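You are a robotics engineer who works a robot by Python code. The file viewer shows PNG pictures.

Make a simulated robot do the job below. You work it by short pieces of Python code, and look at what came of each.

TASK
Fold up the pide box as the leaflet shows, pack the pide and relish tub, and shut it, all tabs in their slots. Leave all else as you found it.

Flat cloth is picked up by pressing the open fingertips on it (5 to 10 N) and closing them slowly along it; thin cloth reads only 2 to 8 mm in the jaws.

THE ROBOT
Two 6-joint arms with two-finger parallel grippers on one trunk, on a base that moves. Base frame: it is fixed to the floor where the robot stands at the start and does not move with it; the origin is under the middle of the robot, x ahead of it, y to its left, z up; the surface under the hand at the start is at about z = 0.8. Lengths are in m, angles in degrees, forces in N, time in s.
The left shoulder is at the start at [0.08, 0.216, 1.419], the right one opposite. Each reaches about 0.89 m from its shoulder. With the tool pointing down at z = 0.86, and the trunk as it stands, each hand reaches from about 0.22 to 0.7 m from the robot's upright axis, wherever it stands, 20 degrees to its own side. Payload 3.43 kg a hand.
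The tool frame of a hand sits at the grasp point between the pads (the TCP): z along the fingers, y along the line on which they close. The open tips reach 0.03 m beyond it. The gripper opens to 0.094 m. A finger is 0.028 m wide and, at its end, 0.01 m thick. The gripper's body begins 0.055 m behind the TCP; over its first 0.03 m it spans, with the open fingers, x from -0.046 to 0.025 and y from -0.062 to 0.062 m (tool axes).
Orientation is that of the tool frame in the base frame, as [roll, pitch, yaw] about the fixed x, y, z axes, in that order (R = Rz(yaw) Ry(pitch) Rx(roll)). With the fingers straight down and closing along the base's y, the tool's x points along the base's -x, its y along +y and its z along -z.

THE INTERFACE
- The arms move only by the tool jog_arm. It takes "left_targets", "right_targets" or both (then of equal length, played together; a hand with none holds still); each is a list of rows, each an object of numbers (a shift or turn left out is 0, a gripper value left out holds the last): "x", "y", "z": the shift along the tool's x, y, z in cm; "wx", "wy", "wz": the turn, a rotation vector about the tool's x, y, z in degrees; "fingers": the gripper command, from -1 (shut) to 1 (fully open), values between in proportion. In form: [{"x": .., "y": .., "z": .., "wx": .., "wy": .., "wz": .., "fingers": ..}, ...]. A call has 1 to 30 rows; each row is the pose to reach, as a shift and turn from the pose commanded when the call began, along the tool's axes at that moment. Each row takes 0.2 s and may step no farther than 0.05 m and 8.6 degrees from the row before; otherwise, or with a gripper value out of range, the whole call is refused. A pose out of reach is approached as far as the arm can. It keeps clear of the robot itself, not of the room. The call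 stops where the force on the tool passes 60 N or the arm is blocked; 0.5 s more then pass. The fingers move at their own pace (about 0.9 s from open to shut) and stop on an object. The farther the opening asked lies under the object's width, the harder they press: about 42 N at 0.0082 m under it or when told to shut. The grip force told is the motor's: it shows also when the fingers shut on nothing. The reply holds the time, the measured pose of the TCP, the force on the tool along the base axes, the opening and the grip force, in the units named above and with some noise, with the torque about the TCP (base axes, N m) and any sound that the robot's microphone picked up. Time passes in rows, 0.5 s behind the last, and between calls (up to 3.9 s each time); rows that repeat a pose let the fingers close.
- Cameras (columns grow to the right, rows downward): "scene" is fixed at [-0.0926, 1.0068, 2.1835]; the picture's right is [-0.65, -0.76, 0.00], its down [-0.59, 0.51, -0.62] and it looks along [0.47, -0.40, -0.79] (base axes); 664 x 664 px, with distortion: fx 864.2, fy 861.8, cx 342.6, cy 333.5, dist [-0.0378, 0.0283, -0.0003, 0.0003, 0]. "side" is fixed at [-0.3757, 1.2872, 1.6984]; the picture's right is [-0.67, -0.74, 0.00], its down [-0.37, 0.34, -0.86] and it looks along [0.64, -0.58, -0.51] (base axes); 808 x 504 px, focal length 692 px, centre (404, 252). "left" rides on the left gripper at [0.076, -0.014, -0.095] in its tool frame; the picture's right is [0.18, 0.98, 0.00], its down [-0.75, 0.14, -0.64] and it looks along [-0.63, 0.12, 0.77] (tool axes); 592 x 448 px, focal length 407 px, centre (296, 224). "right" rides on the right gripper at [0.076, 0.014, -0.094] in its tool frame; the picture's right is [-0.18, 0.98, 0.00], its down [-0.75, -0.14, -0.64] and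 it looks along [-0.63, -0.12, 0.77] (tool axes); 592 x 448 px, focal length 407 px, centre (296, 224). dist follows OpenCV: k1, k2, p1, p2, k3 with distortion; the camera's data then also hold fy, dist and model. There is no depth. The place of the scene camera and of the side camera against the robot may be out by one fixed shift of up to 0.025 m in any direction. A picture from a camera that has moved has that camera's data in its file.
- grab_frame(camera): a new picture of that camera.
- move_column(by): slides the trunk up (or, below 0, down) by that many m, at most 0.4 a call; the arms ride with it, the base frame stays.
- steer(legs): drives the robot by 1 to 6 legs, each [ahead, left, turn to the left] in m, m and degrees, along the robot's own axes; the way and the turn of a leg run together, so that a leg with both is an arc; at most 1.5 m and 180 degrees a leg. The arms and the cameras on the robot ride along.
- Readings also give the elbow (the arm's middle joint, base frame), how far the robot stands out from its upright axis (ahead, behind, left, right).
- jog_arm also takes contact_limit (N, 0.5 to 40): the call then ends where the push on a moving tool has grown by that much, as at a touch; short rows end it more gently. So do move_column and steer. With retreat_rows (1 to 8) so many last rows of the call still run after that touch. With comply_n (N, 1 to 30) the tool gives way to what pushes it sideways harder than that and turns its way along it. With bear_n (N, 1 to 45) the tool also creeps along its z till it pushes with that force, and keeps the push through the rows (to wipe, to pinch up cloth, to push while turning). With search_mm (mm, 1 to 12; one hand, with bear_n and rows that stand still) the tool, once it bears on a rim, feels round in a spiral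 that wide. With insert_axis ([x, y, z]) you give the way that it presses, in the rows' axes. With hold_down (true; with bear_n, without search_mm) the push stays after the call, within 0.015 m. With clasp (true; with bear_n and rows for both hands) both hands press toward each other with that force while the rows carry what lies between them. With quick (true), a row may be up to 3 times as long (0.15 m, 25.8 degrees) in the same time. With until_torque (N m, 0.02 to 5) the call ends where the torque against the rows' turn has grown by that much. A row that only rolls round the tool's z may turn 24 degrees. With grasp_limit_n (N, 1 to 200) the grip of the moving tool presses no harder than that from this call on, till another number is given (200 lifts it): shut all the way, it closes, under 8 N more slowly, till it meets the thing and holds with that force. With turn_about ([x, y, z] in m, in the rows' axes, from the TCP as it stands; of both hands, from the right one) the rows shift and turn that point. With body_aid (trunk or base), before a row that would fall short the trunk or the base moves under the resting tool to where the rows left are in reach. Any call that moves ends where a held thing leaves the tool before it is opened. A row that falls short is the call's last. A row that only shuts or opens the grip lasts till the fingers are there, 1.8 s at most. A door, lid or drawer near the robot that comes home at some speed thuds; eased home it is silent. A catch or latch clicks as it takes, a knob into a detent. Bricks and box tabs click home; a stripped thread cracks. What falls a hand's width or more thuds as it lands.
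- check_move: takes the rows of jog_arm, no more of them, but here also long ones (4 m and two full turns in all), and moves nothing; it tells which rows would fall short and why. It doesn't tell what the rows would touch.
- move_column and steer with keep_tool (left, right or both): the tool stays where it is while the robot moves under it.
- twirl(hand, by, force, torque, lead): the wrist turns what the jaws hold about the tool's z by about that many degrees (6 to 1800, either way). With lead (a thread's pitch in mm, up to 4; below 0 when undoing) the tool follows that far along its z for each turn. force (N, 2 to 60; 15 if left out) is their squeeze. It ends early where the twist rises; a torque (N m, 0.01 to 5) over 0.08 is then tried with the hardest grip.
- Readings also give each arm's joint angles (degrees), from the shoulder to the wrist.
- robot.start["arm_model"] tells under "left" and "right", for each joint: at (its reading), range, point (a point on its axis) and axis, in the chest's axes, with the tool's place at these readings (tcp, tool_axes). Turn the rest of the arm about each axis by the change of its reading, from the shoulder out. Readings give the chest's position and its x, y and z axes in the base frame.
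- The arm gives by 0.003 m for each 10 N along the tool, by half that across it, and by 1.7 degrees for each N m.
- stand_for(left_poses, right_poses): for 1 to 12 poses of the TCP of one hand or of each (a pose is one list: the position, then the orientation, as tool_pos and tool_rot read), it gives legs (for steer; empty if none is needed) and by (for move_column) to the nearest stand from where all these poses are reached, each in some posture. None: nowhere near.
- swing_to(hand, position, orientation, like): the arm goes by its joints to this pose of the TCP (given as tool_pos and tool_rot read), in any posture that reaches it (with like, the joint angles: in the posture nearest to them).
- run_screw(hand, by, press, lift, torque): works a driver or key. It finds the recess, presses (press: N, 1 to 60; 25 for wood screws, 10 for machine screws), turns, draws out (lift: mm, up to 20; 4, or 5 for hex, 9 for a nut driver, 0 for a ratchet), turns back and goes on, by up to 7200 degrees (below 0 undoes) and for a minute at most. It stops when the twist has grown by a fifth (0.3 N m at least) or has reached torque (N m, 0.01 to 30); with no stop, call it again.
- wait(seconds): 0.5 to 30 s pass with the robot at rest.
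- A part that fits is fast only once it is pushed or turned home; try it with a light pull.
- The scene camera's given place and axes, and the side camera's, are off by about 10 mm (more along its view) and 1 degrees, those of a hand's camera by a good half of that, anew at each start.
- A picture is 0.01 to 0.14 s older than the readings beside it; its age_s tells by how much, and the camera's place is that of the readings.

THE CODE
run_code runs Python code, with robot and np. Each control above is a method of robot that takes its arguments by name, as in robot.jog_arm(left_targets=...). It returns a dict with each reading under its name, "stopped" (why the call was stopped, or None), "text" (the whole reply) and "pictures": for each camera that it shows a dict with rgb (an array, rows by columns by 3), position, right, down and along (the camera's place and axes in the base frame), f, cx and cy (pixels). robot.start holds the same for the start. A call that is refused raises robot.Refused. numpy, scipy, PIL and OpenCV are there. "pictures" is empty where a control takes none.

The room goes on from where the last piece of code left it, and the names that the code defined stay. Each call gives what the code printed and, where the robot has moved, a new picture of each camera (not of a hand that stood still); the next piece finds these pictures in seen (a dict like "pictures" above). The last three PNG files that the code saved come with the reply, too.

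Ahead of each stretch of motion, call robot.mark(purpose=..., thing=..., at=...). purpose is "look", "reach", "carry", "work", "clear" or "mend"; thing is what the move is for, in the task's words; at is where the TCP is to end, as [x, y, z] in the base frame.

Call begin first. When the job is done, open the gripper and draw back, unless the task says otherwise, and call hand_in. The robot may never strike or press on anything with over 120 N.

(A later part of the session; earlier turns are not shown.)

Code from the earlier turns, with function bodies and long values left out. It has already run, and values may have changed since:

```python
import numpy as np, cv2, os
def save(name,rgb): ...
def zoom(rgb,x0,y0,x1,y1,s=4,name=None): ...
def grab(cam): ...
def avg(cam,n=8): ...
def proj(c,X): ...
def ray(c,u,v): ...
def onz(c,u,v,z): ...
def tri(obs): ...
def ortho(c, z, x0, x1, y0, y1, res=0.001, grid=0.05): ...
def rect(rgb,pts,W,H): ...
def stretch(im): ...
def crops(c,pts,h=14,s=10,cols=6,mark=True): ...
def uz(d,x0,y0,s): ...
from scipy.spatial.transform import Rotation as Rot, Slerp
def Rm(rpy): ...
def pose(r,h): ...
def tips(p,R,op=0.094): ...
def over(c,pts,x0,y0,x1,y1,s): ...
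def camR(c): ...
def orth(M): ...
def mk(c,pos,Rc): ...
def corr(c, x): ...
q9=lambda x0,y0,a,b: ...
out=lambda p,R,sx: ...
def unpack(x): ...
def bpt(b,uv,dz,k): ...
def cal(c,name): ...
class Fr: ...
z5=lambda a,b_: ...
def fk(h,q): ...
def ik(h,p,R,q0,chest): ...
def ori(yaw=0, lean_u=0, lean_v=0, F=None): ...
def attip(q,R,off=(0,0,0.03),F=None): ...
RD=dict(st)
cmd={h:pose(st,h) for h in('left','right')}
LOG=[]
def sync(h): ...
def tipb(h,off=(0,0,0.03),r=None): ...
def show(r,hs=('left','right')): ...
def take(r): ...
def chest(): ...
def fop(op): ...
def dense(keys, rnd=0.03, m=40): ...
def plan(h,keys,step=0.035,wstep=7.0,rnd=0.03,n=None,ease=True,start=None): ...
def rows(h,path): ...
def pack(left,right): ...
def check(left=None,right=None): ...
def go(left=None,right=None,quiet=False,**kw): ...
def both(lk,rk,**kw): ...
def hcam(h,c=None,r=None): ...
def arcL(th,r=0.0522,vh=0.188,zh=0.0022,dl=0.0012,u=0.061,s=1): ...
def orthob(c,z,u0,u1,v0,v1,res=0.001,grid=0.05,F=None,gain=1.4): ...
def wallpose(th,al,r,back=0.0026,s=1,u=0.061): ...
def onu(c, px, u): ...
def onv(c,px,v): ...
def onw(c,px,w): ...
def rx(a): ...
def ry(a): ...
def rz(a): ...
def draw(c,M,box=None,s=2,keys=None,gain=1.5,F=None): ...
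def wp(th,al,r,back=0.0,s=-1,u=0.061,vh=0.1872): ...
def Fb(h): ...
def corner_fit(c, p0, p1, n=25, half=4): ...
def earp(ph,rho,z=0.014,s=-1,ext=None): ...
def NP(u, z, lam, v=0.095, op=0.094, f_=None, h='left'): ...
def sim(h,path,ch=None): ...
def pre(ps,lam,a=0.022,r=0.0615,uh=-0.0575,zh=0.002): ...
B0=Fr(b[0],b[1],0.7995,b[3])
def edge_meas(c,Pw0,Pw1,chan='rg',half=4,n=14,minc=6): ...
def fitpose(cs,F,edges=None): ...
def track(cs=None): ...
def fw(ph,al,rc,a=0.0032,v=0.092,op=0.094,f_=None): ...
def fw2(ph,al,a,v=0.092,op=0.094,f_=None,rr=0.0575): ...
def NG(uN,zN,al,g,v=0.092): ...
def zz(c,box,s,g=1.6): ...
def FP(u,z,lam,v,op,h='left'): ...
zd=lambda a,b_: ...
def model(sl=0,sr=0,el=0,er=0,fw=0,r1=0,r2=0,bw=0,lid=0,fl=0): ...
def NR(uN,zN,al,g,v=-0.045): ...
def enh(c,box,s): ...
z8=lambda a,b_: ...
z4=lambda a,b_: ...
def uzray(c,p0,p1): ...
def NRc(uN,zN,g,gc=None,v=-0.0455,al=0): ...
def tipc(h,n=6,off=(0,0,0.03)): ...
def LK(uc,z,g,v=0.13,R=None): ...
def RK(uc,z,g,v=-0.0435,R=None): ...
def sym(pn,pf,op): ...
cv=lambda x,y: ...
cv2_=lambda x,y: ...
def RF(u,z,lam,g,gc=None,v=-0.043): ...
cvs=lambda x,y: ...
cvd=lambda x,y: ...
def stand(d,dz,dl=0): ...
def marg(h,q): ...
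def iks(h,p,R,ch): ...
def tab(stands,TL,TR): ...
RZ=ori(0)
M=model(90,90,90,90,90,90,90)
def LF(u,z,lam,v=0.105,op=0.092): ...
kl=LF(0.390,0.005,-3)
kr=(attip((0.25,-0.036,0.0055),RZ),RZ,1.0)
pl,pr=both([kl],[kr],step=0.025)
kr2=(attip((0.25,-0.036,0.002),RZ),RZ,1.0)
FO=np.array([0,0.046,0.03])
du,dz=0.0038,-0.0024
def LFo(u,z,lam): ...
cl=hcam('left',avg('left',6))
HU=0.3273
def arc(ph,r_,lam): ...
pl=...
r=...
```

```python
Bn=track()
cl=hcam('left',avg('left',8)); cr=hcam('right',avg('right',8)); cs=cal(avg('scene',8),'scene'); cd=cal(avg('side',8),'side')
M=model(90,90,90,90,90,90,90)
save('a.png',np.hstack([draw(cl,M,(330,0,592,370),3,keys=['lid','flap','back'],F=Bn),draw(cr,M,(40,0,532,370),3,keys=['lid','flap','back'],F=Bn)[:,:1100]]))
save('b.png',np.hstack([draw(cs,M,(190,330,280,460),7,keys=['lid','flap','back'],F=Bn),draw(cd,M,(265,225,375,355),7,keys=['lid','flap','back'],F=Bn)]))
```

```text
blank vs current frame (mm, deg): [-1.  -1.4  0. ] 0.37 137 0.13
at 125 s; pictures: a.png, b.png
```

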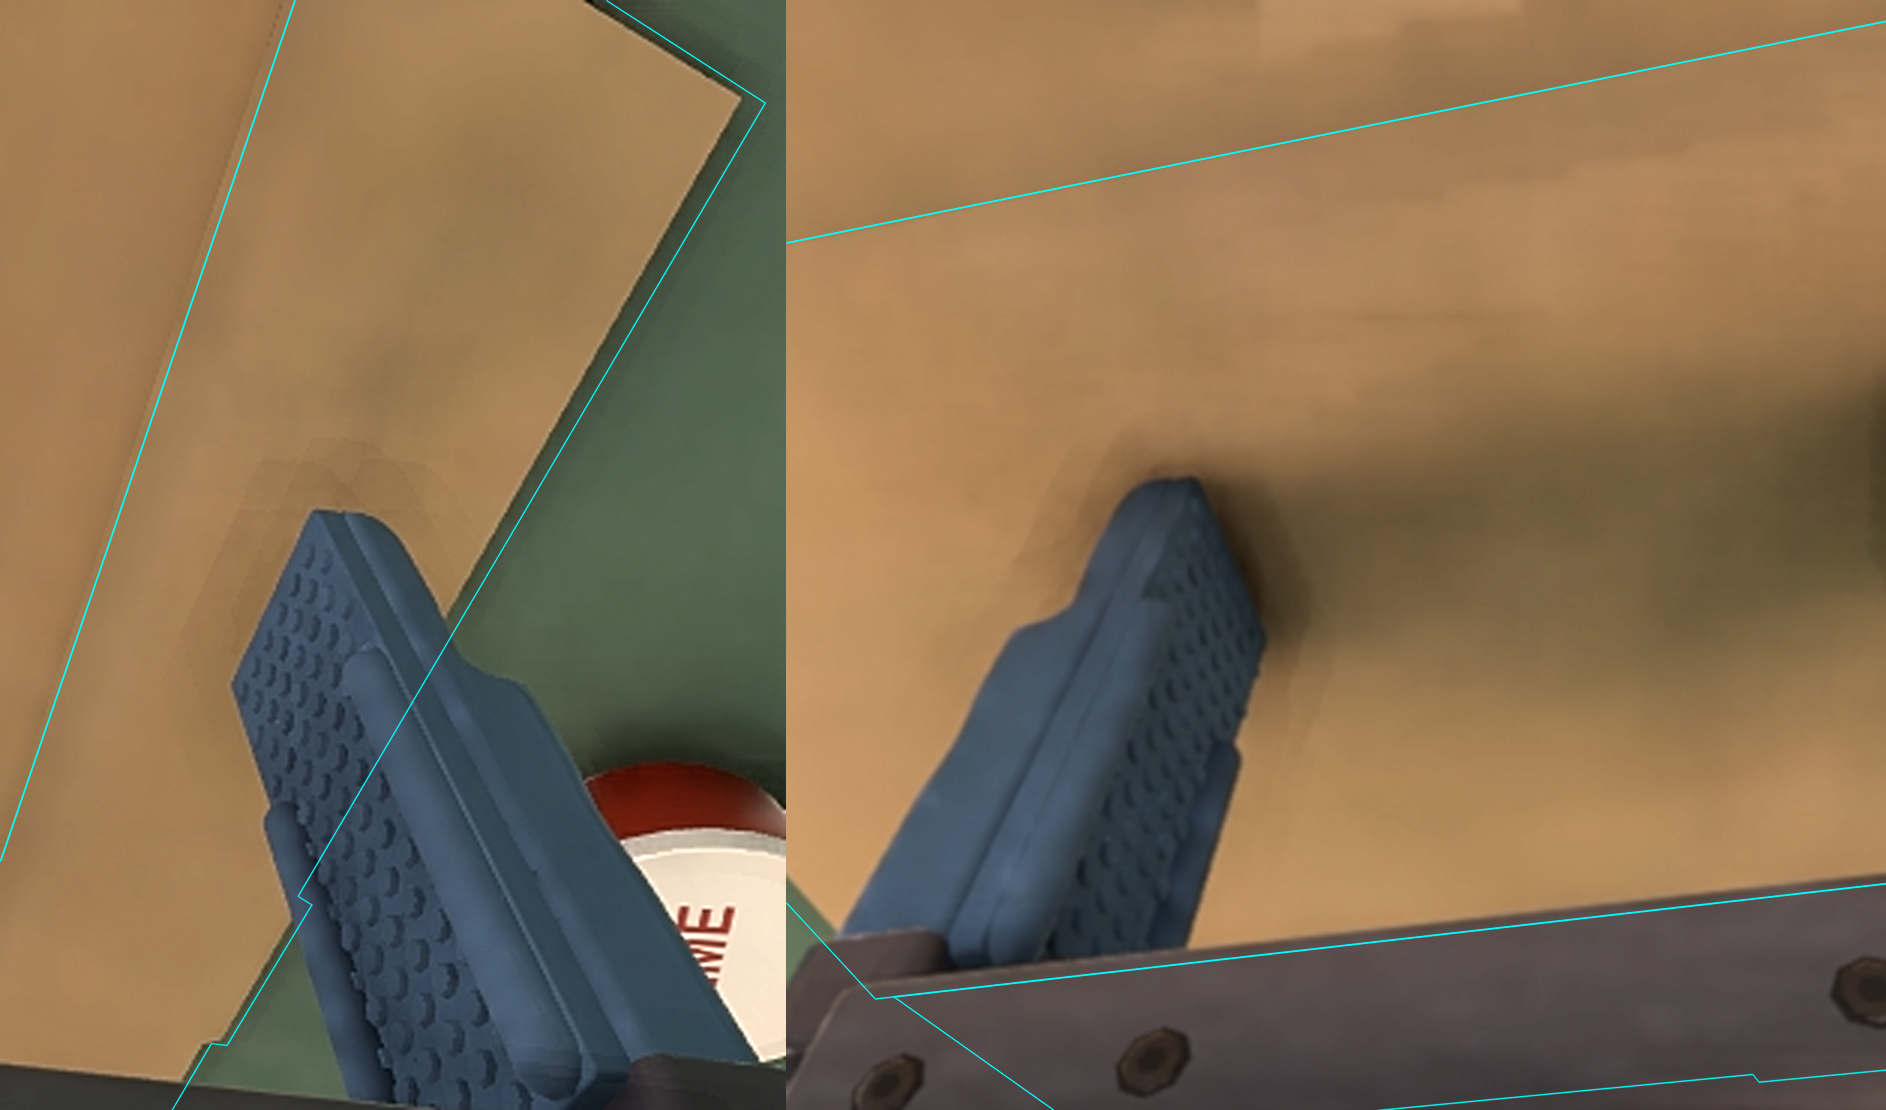

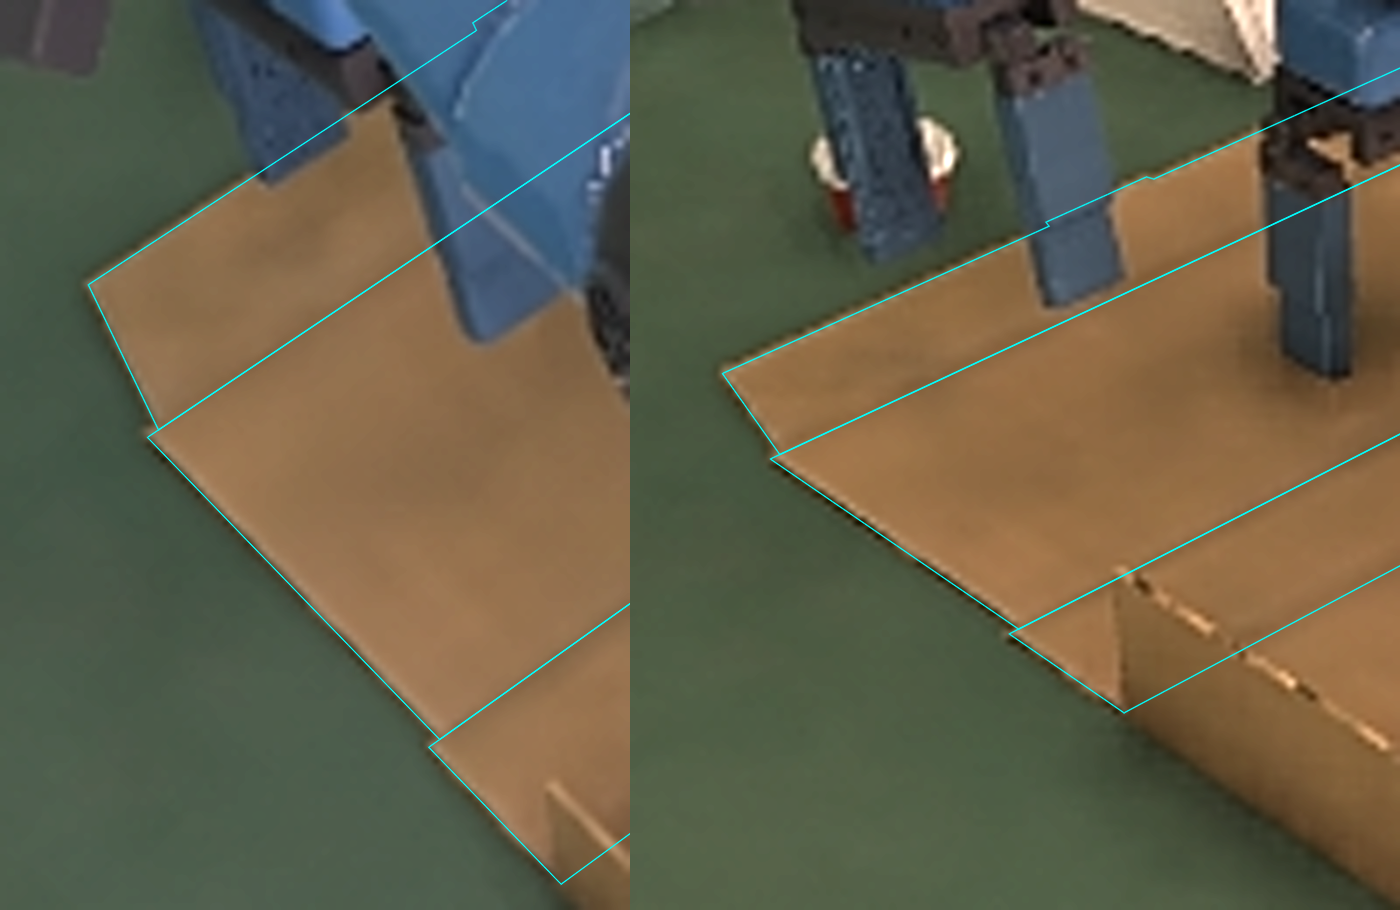

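```python
import linecache
names=[k for k in linecache.cache if k.startswith('code')]
names.sort(key=lambda s:int(s[4:]) if s[4:].isdigit() else 0)
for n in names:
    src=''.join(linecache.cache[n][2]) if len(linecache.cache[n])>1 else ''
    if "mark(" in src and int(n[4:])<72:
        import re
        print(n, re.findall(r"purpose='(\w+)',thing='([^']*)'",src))
for i,l in enumerate(LOG[:60]):
    if 'left_tool_pos' in l:
        print(i,l['time'],[ (np.round(B0.b(pose(l,h)[0]+pose(l,h)[1][:,2]*0.03)*1000).astype(int).tolist(),np.round(np.array(l[h+'_wrist_force'])@B0.R).astype(int).tolist()) for h in('left','right')])
```

```text
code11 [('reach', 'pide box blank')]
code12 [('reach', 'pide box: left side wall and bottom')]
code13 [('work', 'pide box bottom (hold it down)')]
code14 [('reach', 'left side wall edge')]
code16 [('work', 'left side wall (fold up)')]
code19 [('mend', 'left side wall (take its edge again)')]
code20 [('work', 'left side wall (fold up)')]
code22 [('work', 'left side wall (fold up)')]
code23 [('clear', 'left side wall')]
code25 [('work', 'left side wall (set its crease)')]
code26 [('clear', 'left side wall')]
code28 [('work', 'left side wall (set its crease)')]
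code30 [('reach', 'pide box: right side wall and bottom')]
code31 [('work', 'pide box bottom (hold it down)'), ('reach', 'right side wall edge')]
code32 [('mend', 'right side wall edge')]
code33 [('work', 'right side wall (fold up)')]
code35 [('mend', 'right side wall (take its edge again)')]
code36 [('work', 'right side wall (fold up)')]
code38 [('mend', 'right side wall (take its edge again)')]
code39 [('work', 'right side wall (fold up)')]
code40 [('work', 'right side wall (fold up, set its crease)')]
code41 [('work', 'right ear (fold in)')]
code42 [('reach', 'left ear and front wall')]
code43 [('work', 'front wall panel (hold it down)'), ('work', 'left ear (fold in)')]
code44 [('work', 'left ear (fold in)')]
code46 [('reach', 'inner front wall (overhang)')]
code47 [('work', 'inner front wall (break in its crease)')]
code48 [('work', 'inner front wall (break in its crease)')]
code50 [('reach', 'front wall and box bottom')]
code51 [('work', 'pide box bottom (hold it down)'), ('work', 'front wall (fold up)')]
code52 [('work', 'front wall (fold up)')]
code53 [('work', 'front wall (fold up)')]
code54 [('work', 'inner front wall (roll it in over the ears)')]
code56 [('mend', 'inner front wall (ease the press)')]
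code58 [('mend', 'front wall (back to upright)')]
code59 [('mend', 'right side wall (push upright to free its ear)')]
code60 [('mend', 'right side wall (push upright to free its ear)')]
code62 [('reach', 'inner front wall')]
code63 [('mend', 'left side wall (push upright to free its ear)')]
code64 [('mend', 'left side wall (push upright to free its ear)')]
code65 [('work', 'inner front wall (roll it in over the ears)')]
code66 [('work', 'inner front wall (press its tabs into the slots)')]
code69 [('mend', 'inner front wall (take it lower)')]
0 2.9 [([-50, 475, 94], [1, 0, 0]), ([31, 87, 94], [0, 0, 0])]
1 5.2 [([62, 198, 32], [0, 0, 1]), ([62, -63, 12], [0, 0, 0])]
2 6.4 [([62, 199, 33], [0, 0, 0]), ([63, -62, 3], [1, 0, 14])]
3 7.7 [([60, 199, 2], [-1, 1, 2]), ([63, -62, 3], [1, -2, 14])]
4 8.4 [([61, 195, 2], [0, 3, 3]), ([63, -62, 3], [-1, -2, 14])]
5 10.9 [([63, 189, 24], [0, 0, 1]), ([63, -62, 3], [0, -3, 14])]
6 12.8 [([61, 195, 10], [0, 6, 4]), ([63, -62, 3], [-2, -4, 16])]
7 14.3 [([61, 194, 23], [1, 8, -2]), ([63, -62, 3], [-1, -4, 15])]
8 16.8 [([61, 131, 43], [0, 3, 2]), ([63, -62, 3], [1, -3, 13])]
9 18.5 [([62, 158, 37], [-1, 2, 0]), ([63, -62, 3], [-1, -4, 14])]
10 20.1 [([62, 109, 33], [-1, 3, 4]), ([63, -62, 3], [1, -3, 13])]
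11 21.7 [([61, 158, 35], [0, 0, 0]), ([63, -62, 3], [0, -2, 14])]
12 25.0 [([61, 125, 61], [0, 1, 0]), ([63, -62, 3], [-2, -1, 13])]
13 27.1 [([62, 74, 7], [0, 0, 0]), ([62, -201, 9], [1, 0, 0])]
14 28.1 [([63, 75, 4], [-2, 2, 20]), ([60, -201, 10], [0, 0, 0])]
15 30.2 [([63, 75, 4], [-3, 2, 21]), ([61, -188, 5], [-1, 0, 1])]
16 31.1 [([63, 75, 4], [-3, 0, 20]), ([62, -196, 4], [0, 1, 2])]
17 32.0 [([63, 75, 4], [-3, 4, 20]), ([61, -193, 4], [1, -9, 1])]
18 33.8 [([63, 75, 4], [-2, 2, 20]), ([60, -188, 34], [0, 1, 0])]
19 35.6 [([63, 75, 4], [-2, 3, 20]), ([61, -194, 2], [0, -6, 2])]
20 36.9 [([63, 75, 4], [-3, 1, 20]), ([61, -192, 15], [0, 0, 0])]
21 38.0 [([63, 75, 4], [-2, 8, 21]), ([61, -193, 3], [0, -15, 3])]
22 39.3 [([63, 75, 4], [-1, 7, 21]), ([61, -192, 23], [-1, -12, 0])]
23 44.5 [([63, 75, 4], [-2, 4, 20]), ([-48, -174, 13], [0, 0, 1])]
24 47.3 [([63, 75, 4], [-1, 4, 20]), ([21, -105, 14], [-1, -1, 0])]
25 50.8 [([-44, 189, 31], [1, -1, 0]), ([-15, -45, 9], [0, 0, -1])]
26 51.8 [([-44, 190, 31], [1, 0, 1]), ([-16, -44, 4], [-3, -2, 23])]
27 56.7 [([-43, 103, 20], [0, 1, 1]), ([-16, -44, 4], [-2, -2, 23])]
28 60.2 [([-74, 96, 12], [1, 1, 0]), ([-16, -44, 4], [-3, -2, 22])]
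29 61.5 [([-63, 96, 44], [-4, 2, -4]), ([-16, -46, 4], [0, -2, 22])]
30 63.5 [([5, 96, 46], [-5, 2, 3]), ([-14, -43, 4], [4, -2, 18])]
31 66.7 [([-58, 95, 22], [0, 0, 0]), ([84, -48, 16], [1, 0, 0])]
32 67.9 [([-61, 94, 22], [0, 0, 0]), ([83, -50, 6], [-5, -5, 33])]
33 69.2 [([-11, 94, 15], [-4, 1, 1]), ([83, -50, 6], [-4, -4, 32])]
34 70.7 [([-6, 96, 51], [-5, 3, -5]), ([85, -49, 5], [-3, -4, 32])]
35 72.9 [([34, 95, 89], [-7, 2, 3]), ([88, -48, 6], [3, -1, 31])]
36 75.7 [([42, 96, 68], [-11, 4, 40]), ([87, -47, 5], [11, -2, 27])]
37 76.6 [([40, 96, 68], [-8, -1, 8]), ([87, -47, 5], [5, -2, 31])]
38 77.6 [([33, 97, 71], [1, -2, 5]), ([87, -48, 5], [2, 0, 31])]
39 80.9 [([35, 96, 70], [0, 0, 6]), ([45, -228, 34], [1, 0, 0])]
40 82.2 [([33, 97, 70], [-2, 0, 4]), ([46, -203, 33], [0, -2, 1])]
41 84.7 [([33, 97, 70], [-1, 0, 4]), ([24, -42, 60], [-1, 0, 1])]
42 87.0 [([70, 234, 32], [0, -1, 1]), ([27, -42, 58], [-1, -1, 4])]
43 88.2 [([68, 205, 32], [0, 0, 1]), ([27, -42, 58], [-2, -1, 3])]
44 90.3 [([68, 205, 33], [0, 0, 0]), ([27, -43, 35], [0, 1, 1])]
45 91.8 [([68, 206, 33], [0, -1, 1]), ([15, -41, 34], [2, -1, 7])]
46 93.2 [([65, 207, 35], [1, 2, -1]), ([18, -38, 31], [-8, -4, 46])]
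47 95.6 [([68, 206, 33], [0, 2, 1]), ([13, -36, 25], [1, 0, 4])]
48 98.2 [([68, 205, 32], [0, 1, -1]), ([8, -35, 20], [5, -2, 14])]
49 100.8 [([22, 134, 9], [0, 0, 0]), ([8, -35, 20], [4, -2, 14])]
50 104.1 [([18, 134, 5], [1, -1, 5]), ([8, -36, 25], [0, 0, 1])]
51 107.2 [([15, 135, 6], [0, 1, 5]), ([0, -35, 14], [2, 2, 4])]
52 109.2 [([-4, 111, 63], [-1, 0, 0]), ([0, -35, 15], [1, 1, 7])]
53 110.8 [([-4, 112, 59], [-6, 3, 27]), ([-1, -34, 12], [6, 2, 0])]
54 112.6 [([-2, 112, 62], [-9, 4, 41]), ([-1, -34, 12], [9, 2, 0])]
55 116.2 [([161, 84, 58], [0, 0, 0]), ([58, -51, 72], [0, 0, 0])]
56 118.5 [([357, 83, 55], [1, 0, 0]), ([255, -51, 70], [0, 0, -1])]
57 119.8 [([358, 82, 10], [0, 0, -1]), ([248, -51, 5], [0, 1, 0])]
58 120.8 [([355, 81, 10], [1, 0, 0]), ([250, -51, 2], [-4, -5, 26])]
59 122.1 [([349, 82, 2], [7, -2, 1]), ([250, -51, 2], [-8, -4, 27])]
at 125 s; pictures: none, as the robot has not moved
```

```python
B=Bn; LY=ori(-90); RY=ori(90); RZ=ori(0)
robot.mark(purpose='mend',thing='hold the lid of the pide box down',at=list(map(float,pose(RD,'right')[0])))
r=take(robot.jog_arm(right_targets=[{}]*3,bear_n=40,hold_down=True)); sync('right'); show(r)
eo=(pose(RD,'left')[0]-cmd['left'][0])@B.R; print(eo)
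du,dz=-eo[0]+0.0005,-eo[2]-0.0004
pl=plan('left',[LFo(0.3875,0.016,-4),LFo(0.386,0.0025,-2.6)],step=0.016,rnd=0.008)
robot.mark(purpose='mend',thing='lid flap of the pide box (take its edge again)',at=list(map(float,pl[-1][0])))
r=go(left=pl)
print('F',np.round(tipb('left',FO)*1000,1),'N',np.round(tipb('left',FO*[1,-1,1])*1000,1))
cl=hcam('left',avg('left',6)); save('a.png',draw(cl,M,(360,120,480,280),7,keys=['lid','flap','back']))
print([np.round(onw(cl,q,0.0034)*1000,1) for q in [(440,150)]])
```

```text
t 125.7 stopped: None
  > left_mean force: [-0.16, 0.36, -0.23]
  > right_mean force: [-7.08, -4.55, 34.91]
  > right_still pressing with: 40
  > right joints allow a turn about the tool's z of: [140.0, -200.0]
 left  tip(box) [303.1 105.   53. ] cmd-err [-2.8  0.5  2.2] rot-err [ 0.2 -0.2 -0.2] F(box) [0.3 0.5 1.3] T [ 0.03 -0.02  0.02] open 0.0921 grip 0.0
 right tip(box) [245.8 -35.4   3.7] cmd-err [0. 0. 0.] rot-err [0. 0. 0.] F(box) [-9.3 -5.5 39.4] T [-0.09  0.35  0.21] open 0.0917 grip 0.1
[-0.00282273  0.00054315  0.00223409]
t 127.8 stopped: None
  > right_still pressing with: 40
  > left joints allow a turn about the tool's z of: [90.0, -250.0]
 left  tip(box) [341.5 104.3   3.4] cmd-err [-2.1 -0.6  1.5] rot-err [-0.1 -0.4  0.3] F(box) [0.4 0.8 0.8] T [-0.01 -0.03  0.  ] open 0.0921 grip 0.1
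 right tip(box) [245.8 -35.4   3.7] cmd-err [0. 0. 0.] rot-err [ 0.   0.1 -0. ] F(box) [-7.3 -6.  39.5] T [-0.04  0.36  0.28] open 0.0917 grip 0.1
F [387.5 104.6   1.7] N [295.5 104.1   5.2]
[array([385.7, 126.7,   3.4])]
at 128 s; pictures: scene, left, side, a.png
```

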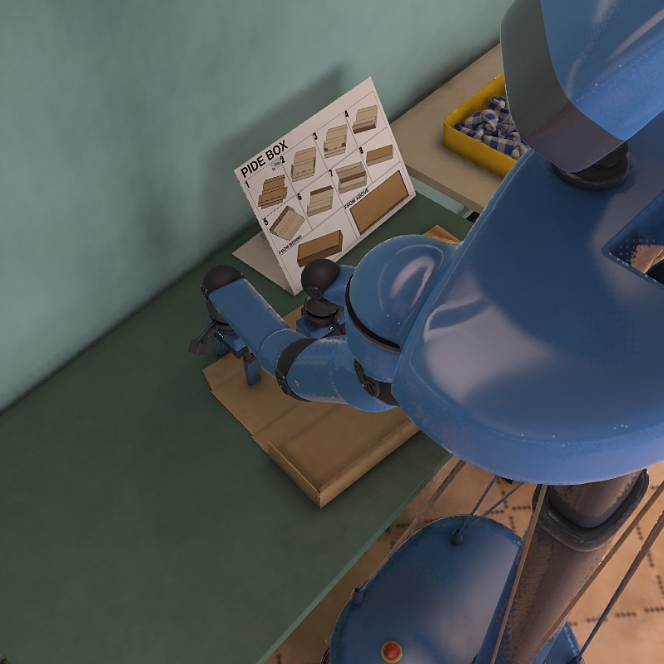

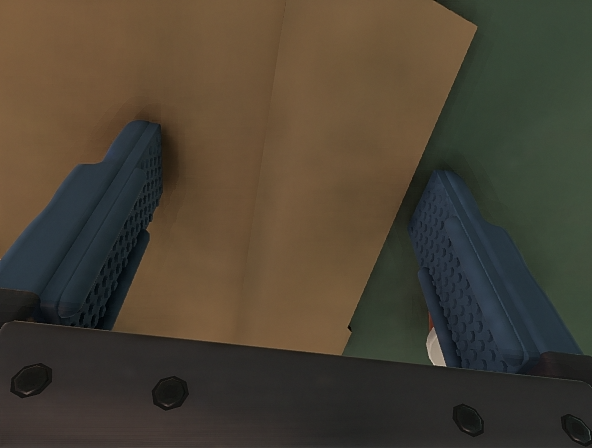

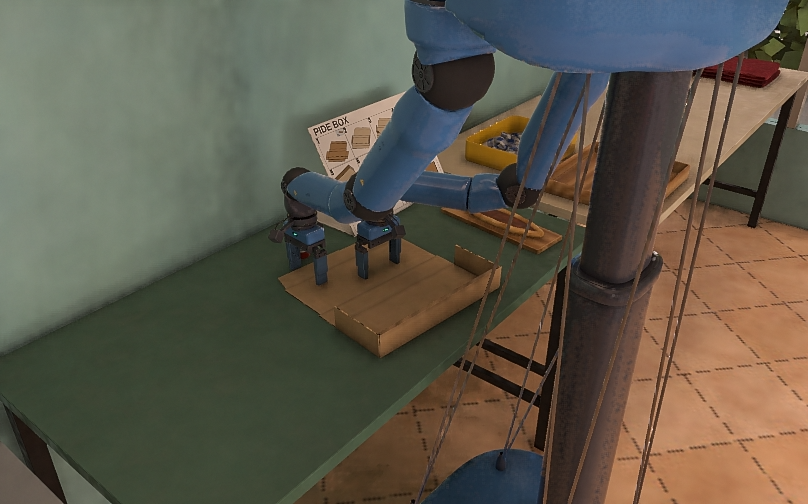

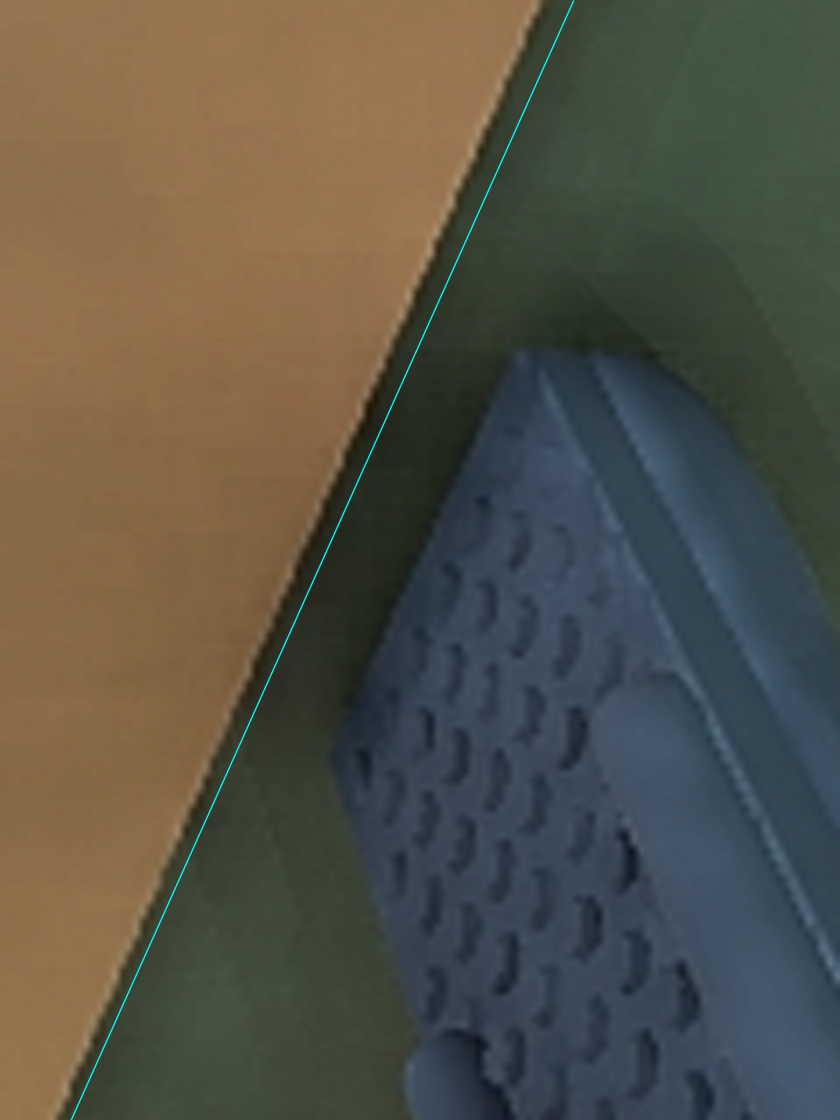

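```python
du,dz=0.0018,-0.001
pl=[LFo(0.3828,0.0010,-2.8),LFo(0.3824,-0.0027,-3.4),LFo(0.3805,-0.0029,-3.6),LFo(0.376,-0.0029,-4.2),LFo(0.3717,-0.0029,-4.8)]
robot.mark(purpose='work',thing='lid flap of the pide box',at=list(map(float,pl[-1][0])))
r=go(left=pl)
print('F',np.round(tipb('left',FO)*1000,1),'N',np.round(tipb('left',FO*[1,-1,1])*1000,1))
cl=hcam('left',avg('left',6)); save('a.png',draw(cl,M,(360,120,480,280),7,keys=['lid','flap','back']))
```

```text
t 129.1 stopped: None
  > right_still pressing with: 40
  > left joints allow a turn about the tool's z of: [90.0, -250.0]
 left  tip(box) [334.2 105.9   3.1] cmd-err [5.5 0.8 3.3] rot-err [ 0.1 -1.9  0.1] F(box) [14.1  0.8  0.2] T [-0.11 -0.48  0.04] open 0.094 grip 8.0
 right tip(box) [245.8 -35.4   3.7] cmd-err [ 0.1 -0.   0. ] rot-err [ 0.1  0.3 -0.1] F(box) [-12.1  -5.6  42.6] T [-0.04  0.37  0.24] open 0.0917 grip 0.1
F [380.1 105.9   0.8] N [288.2 105.8   5.5]
at 129 s; pictures: scene, left, side, a.png
```

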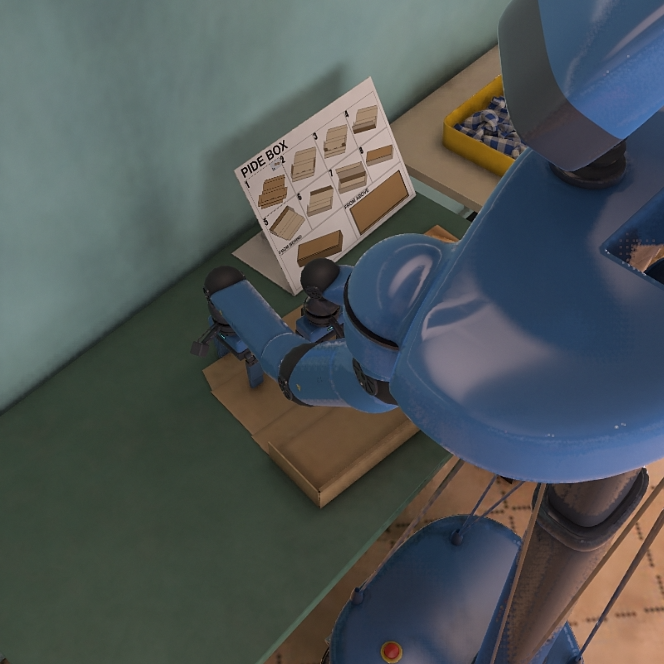

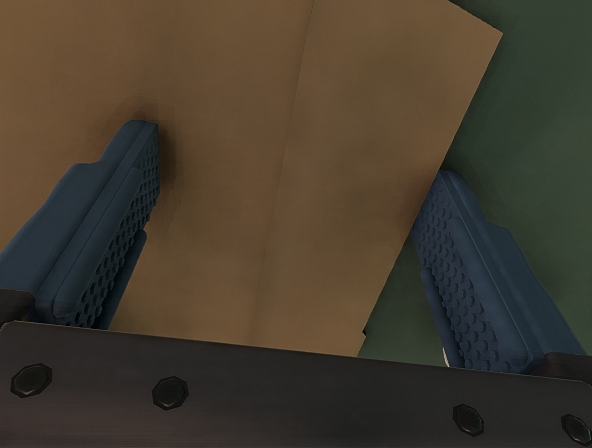

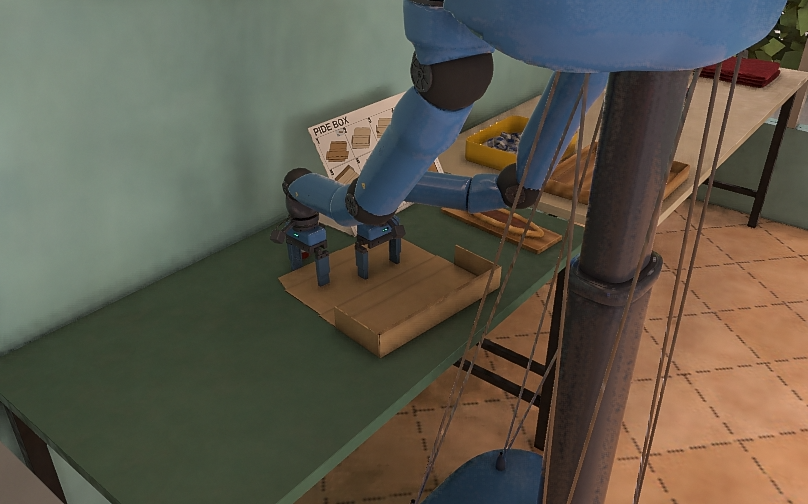

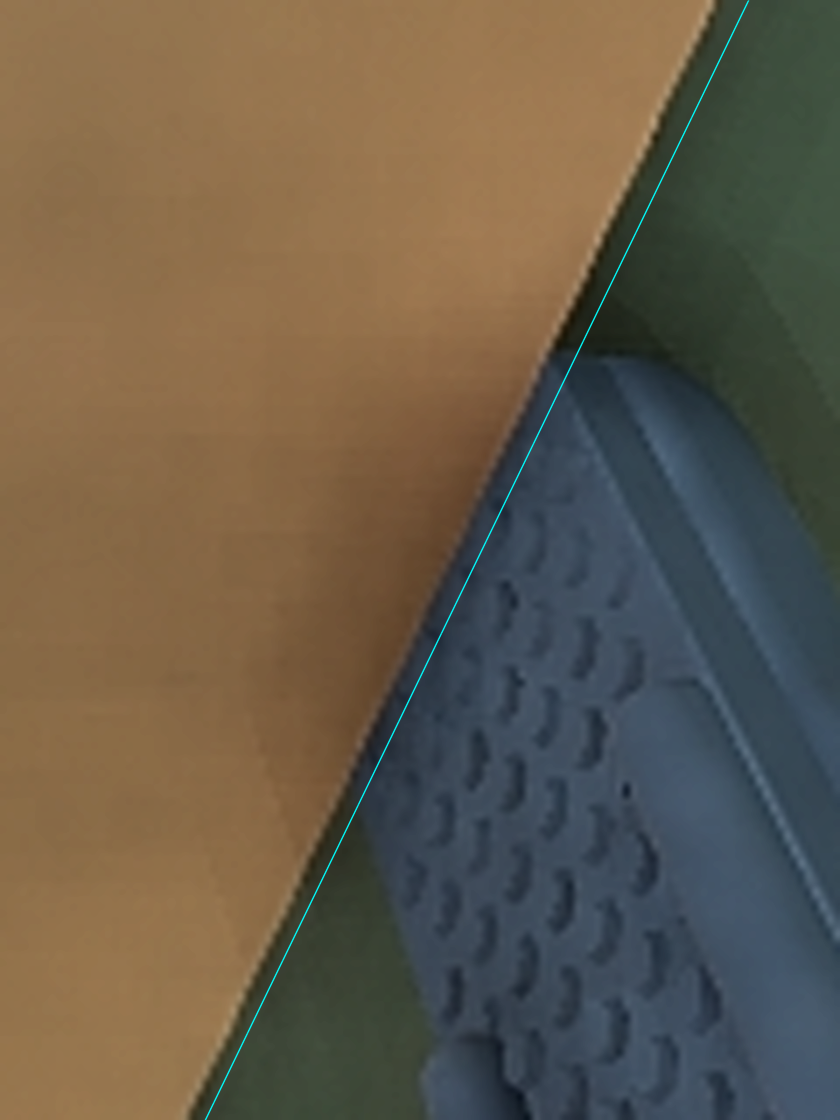

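```python
pl=[LFo(0.3707,-0.0060,-5.1),LFo(0.3700,-0.0082,-5.4),LFo(0.3700,-0.0082,-5.4),LFo(0.3705,-0.0050,-6.0),
    LFo(0.3708,-0.0008,-11.5),LFo(0.3708,0.0020,-17.5),LFo(0.3705,0.0058,-22.5),LFo(0.3692,0.0112,-25),LFo(0.3657,0.0185,-25.5)]
r=check(left=pl)
if 'every row' in r['text']:
    robot.mark(purpose='work',thing='lid flap of the pide box',at=list(map(float,pl[-1][0])))
    r=go(left=pl)
    print('F',np.round(tipb('left',FO)*1000,1),'N',np.round(tipb('left',FO*[1,-1,1])*1000,1))
    cl=hcam('left',avg('left',6)); save('a.png',zz(cl,(360,120,480,280),7,1.8))
```

```text
left hand would fall short: row 7, 8, 9 (row 7: the arm is stretched; short by 0.009 m and 7.0 degrees; the last pose is in reach with the trunk moved by -0.05 m; with body_aid the robot looks for a place from which the rows are in reach)
at 129 s; pictures: scene, side
```

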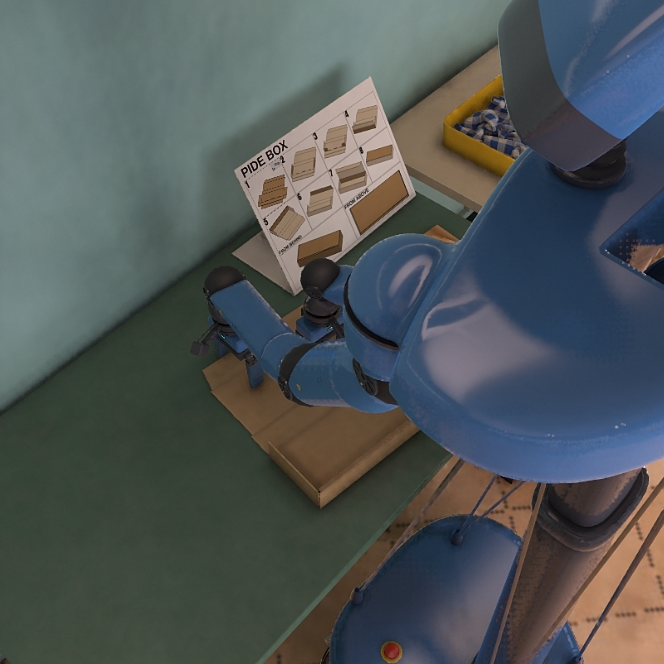

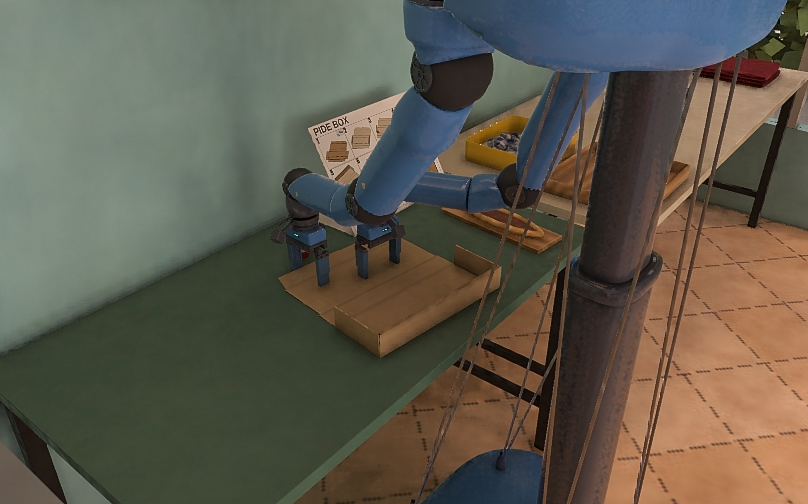

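```python
print(RD['left_joint angles'],RD['chest position'])
for (u,z) in [(0.3708,-0.001),(0.3705,0.006),(0.3692,0.0112),(0.3657,0.0185),(0.3615,0.0267),(0.354,0.034)]:
    print(u,z,[ (lam,int(iks('left',*LFo(u,z,lam)[:2],chest())[0][3])) for lam in(-6,-10,-13,-16,-19,-22)])
```

```text
[-14.5, 30.9, 0.0, 49.3, 0.5, -83.3, -80.0] [0.2427, 0.3605, 1.4184]
0.3708 -0.001 [(-6, 46), (-10, 37), (-13, 27), (-16, 12), (-19, 12), (-22, 12)]
0.3705 0.006 [(-6, 48), (-10, 40), (-13, 32), (-16, 12), (-19, 12), (-22, 12)]
0.3692 0.0112 [(-6, 50), (-10, 43), (-13, 35), (-16, 24), (-19, 12), (-22, 12)]
0.3657 0.0185 [(-6, 54), (-10, 47), (-13, 41), (-16, 32), (-19, 12), (-22, 12)]
0.3615 0.0267 [(-6, 57), (-10, 51), (-13, 46), (-16, 39), (-19, 29), (-22, 12)]
0.354 0.034 [(-6, 62), (-10, 56), (-13, 51), (-16, 45), (-19, 38), (-22, 27)]
at 129 s; pictures: none, as the robot has not moved
```

```python
pl=[LFo(0.3707,-0.0060,-5.1),LFo(0.3700,-0.0082,-5.4),LFo(0.3700,-0.0082,-5.4),LFo(0.3702,-0.0050,-6.2),
    LFo(0.3704,-0.0012,-8.5),LFo(0.3704,0.0020,-10.2),LFo(0.3700,0.0058,-11.3),LFo(0.3686,0.0112,-12.5),LFo(0.3652,0.0185,-14)]
r=check(left=pl)
if 'every row' in r['text']:
    robot.mark(purpose='work',thing='lid flap of the pide box',at=list(map(float,pl[-1][0])))
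    r=go(left=pl)
    print('F',np.round(tipb('left',FO)*1000,1),'N',np.round(tipb('left',FO*[1,-1,1])*1000,1))
    cl=hcam('left',avg('left',6)); save('a.png',zz(cl,(360,120,480,280),7,1.8))
```

```text
every row is in reach
t 131.4 stopped: None
  > right_still pressing with: 40
  > left joints allow a turn about the tool's z of: [90.0, -250.0]
 left  tip(box) [320.7 105.   30.4] cmd-err [-1.9 -0.1  1.8] rot-err [ 0.2 -0.3 -0.3] F(box) [ 0.9 -0.5  0. ] T [ 0.01 -0.02 -0.01] open 0.092 grip 0.1
 right tip(box) [245.4 -35.2   3.7] cmd-err [-0.4  0.2  0. ] rot-err [0.  0.1 0.2] F(box) [-10.6  -5.9  41.6] T [-0.1   0.41  0.37] open 0.0917 grip 0.1
F [365.3 104.8  19.5] N [276.  105.2  41.2]
at 131 s; pictures: scene, left, side, a.png
```

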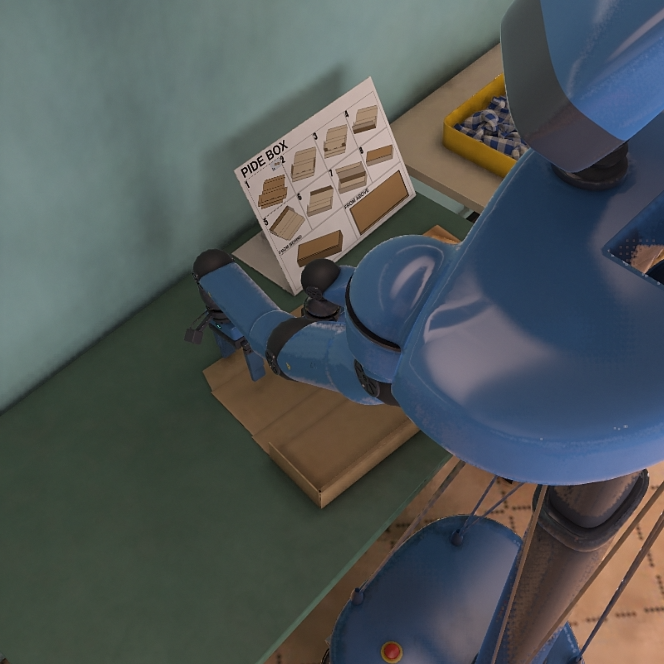

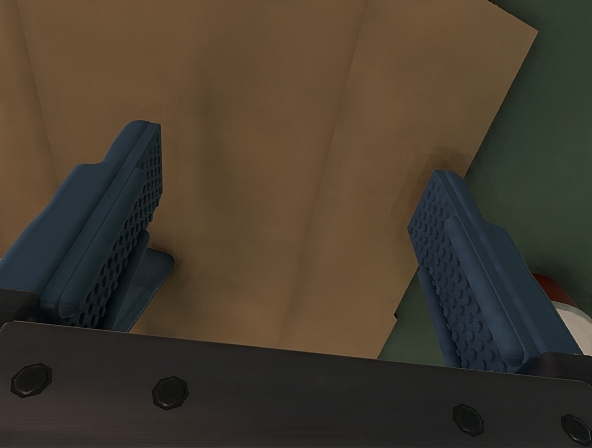

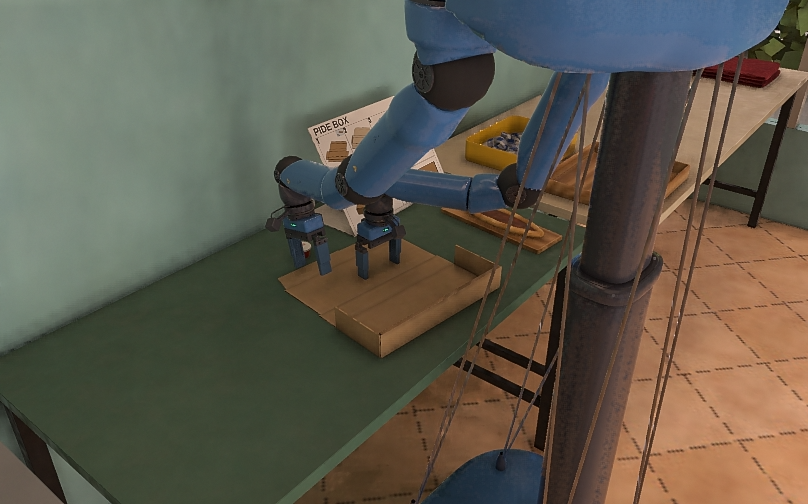

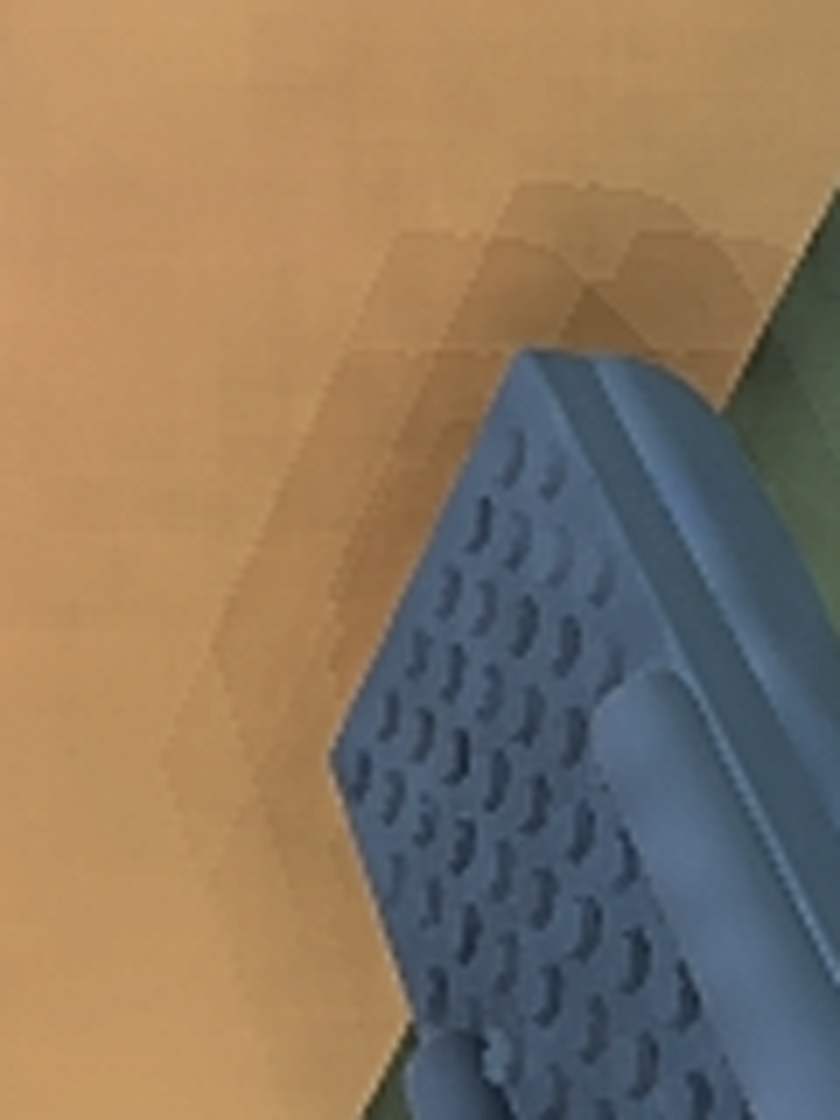

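```python
Bn=track(); B=Bn; LY=ori(-90); RY=ori(90); RZ=ori(0)
print('elbows',B.b(np.array(RD['left_elbow'])),B.b(np.array(RD['right_elbow'])),'axis',B.b(np.r_[RD['robot x, y, heading'][:2],0.8]))
HU=0.3277
def rotabout(k,ang,piv):
    Rr=B.R@Rot.from_euler('y',ang,degrees=True).as_matrix()@B.R.T; o=B.w(piv)
    return (o+Rr@(k[0]-o),Rr@k[1],k[2])
for lam in (30,35):
    R=ori(0,lam); k0=(attip((0.115,-0.1875,0.040),R),R,None)
    for a in (0,15,30,35,40):
        k=rotabout(k0,a,(HU,0,0.002)); q,e=iks('right',k[0],k[1],chest())
        print(lam,a,np.round(B.b(k[0]),3),np.round(q),round(e,1))
kh=(attip((0.349,0.09,0.0034),LY),LY,None)
q,e=iks('left',kh[0],kh[1],chest()); cp,cR=chest(); pts=[B.b(cp+cR@x) for x in fk('left',q)[2]]
print(np.round(q),[np.round(x,3) for x in pts])
for a in (30,35,40):
    for P in [(-0.003,0.1875,0.059),(0.137,0.1875,0.055)]:
        print(a,np.round(B.b(rotabout((B.w(P),LY,None),a,(HU,0,0.002))[0]),3))
```

```text
blank vs current frame (mm, deg): [-0.6 -0.7  0. ] 0.23 134 0.12
elbows [0.08146623 0.15500197 0.3586    ] [-0.03319797 -0.18107209  0.2745    ] axis [-0.23084429 -0.02411874  0.0005    ]
30 0 [ 0.1   -0.188  0.066] [-14. -34.   0. 120. -11. -59.  22.] 0.0
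30 15 [ 0.124 -0.188  0.123] [ -8. -22.   0. 128.  -3. -91.  12.] 0.0
30 30 [ 0.162 -0.188  0.171] [  -4.   -6.    0.  124.    0. -115.    9.] 9.7
30 35 [ 0.178 -0.188  0.185] [  -4.   -4.    0.  122.    1. -115.    8.] 29.3
30 40 [ 0.194 -0.188  0.197] [  -3.   -1.    0.  120.    2. -115.    8.] 47.8
35 0 [ 0.098 -0.188  0.065] [-17. -36.   0. 119. -15. -51.  27.] 0.0
35 15 [ 0.122 -0.188  0.122] [ -9. -25.   0. 129.  -5. -84.  13.] 0.0
35 30 [ 0.16  -0.188  0.171] [  -5.   -8.    0.  126.   -1. -114.    9.] 0.0
35 35 [ 0.175 -0.188  0.185] [  -4.   -5.    0.  124.    0. -115.    8.] 16.4
35 40 [ 0.192 -0.188  0.198] [  -3.   -2.    0.  122.    1. -115.    8.] 35.1
[-16.  33.   0.  46.   0. -79. -78.] [array([-0.173,  0.196,  0.722]), array([-0.173,  0.196,  0.62 ]), array([-0.115,  0.184,  0.529]), array([0.051, 0.151, 0.336]), array([0.141, 0.132, 0.28 ]), array([0.349, 0.09 , 0.238]), array([0.349, 0.09 , 0.168])]
30 [0.07  0.188 0.217]
30 [0.189 0.188 0.143]
35 [0.09  0.188 0.238]
35 [0.202 0.188 0.155]
40 [0.111 0.188 0.258]
40 [0.216 0.188 0.165]
at 131 s; pictures: none, as the robot has not moved
```

```python
pR,RR_=pose(RD,'right'); cmd['right']=(pR+B.R@np.array([0.0045,0.0025,-0.017]),RZ)
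R35=ori(0,35); R5=ori(-90,-5)
kpre=(attip((0.115,-0.1875,0.040),R35)-R35[:,2]*0.012,R35,fop(0.034))
rk=[(attip((0.243,-0.037,0.03),ori(0,4)),ori(0,4),fop(0.088)),(attip((0.16,-0.12,0.085),ori(0,22)),ori(0,22),fop(0.05)),
    (attip((0.092,-0.1875,0.078),R35),R35,fop(0.034)),kpre]
lk=[(attip((0.335,0.098,0.03),ori(-90,-9)),ori(-90,-9),fop(0.05)),(attip((0.3445,0.09,0.0085),R5),R5,fop(0.008))]
pr=plan('right',rk,step=0.032,rnd=0.025); pl=plan('left',lk,n=len(pr))
for k in pr: print(np.round(B.b(k[0]+k[1]@np.array([0,0,0.03]))*1000,1),round((k[2]+1)*47))
r=check(left=pl,right=pr)
if 'every row' in r['text']:
    robot.mark(purpose='mend',thing='lid flap and right side wall of the pide box',at=list(map(float,pr[-1][0])))
    r=go(left=pl,right=pr)
    cr=hcam('right',avg('right',6)); save('a.png',draw(cr,M,None,2,keys=['sideR','rim','front','back']))
```

```text
[247.8 -34.4   1.4] 92
[239.1 -41.2  28.5] 86
[221.7 -58.3  43.9] 78
[203.1 -76.9  56.1] 70
[184.5 -95.6  68.5] 61
[ 165.6 -114.5   79.9] 53
[ 145.3 -134.6   83.3] 47
[ 124.9 -154.9   81.2] 42
[ 104.6 -175.2   78.9] 37
[ 102.9 -187.5   59. ] 34
[ 108.1 -187.5   49.8] 34
every row is in reach
t 135.8 stopped: None
  > left joints allow a turn about the tool's z of: [90.0, -250.0]
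  > right joints allow a turn about the tool's z of: [140.0, -200.0]
 left  tip(box) [341.8  91.4   8.9] cmd-err [-2.8  1.5  0.4] rot-err [-0.1 -0.1  0. ] F(box) [-1.1  0.7  0.7] T [0.03 0.01 0.01] open 0.0117 grip 0.0
 right tip(box) [ 104.  -189.1   46.5] cmd-err [-4.2 -1.5 -3.4] rot-err [-0.  -0.3 -0.4] F(box) [-0.3  0.3  0. ] T [ 0.01 -0.02  0.02] open 0.0351 grip 0.2
at 136 s; pictures: scene, right, left, side, a.png
```

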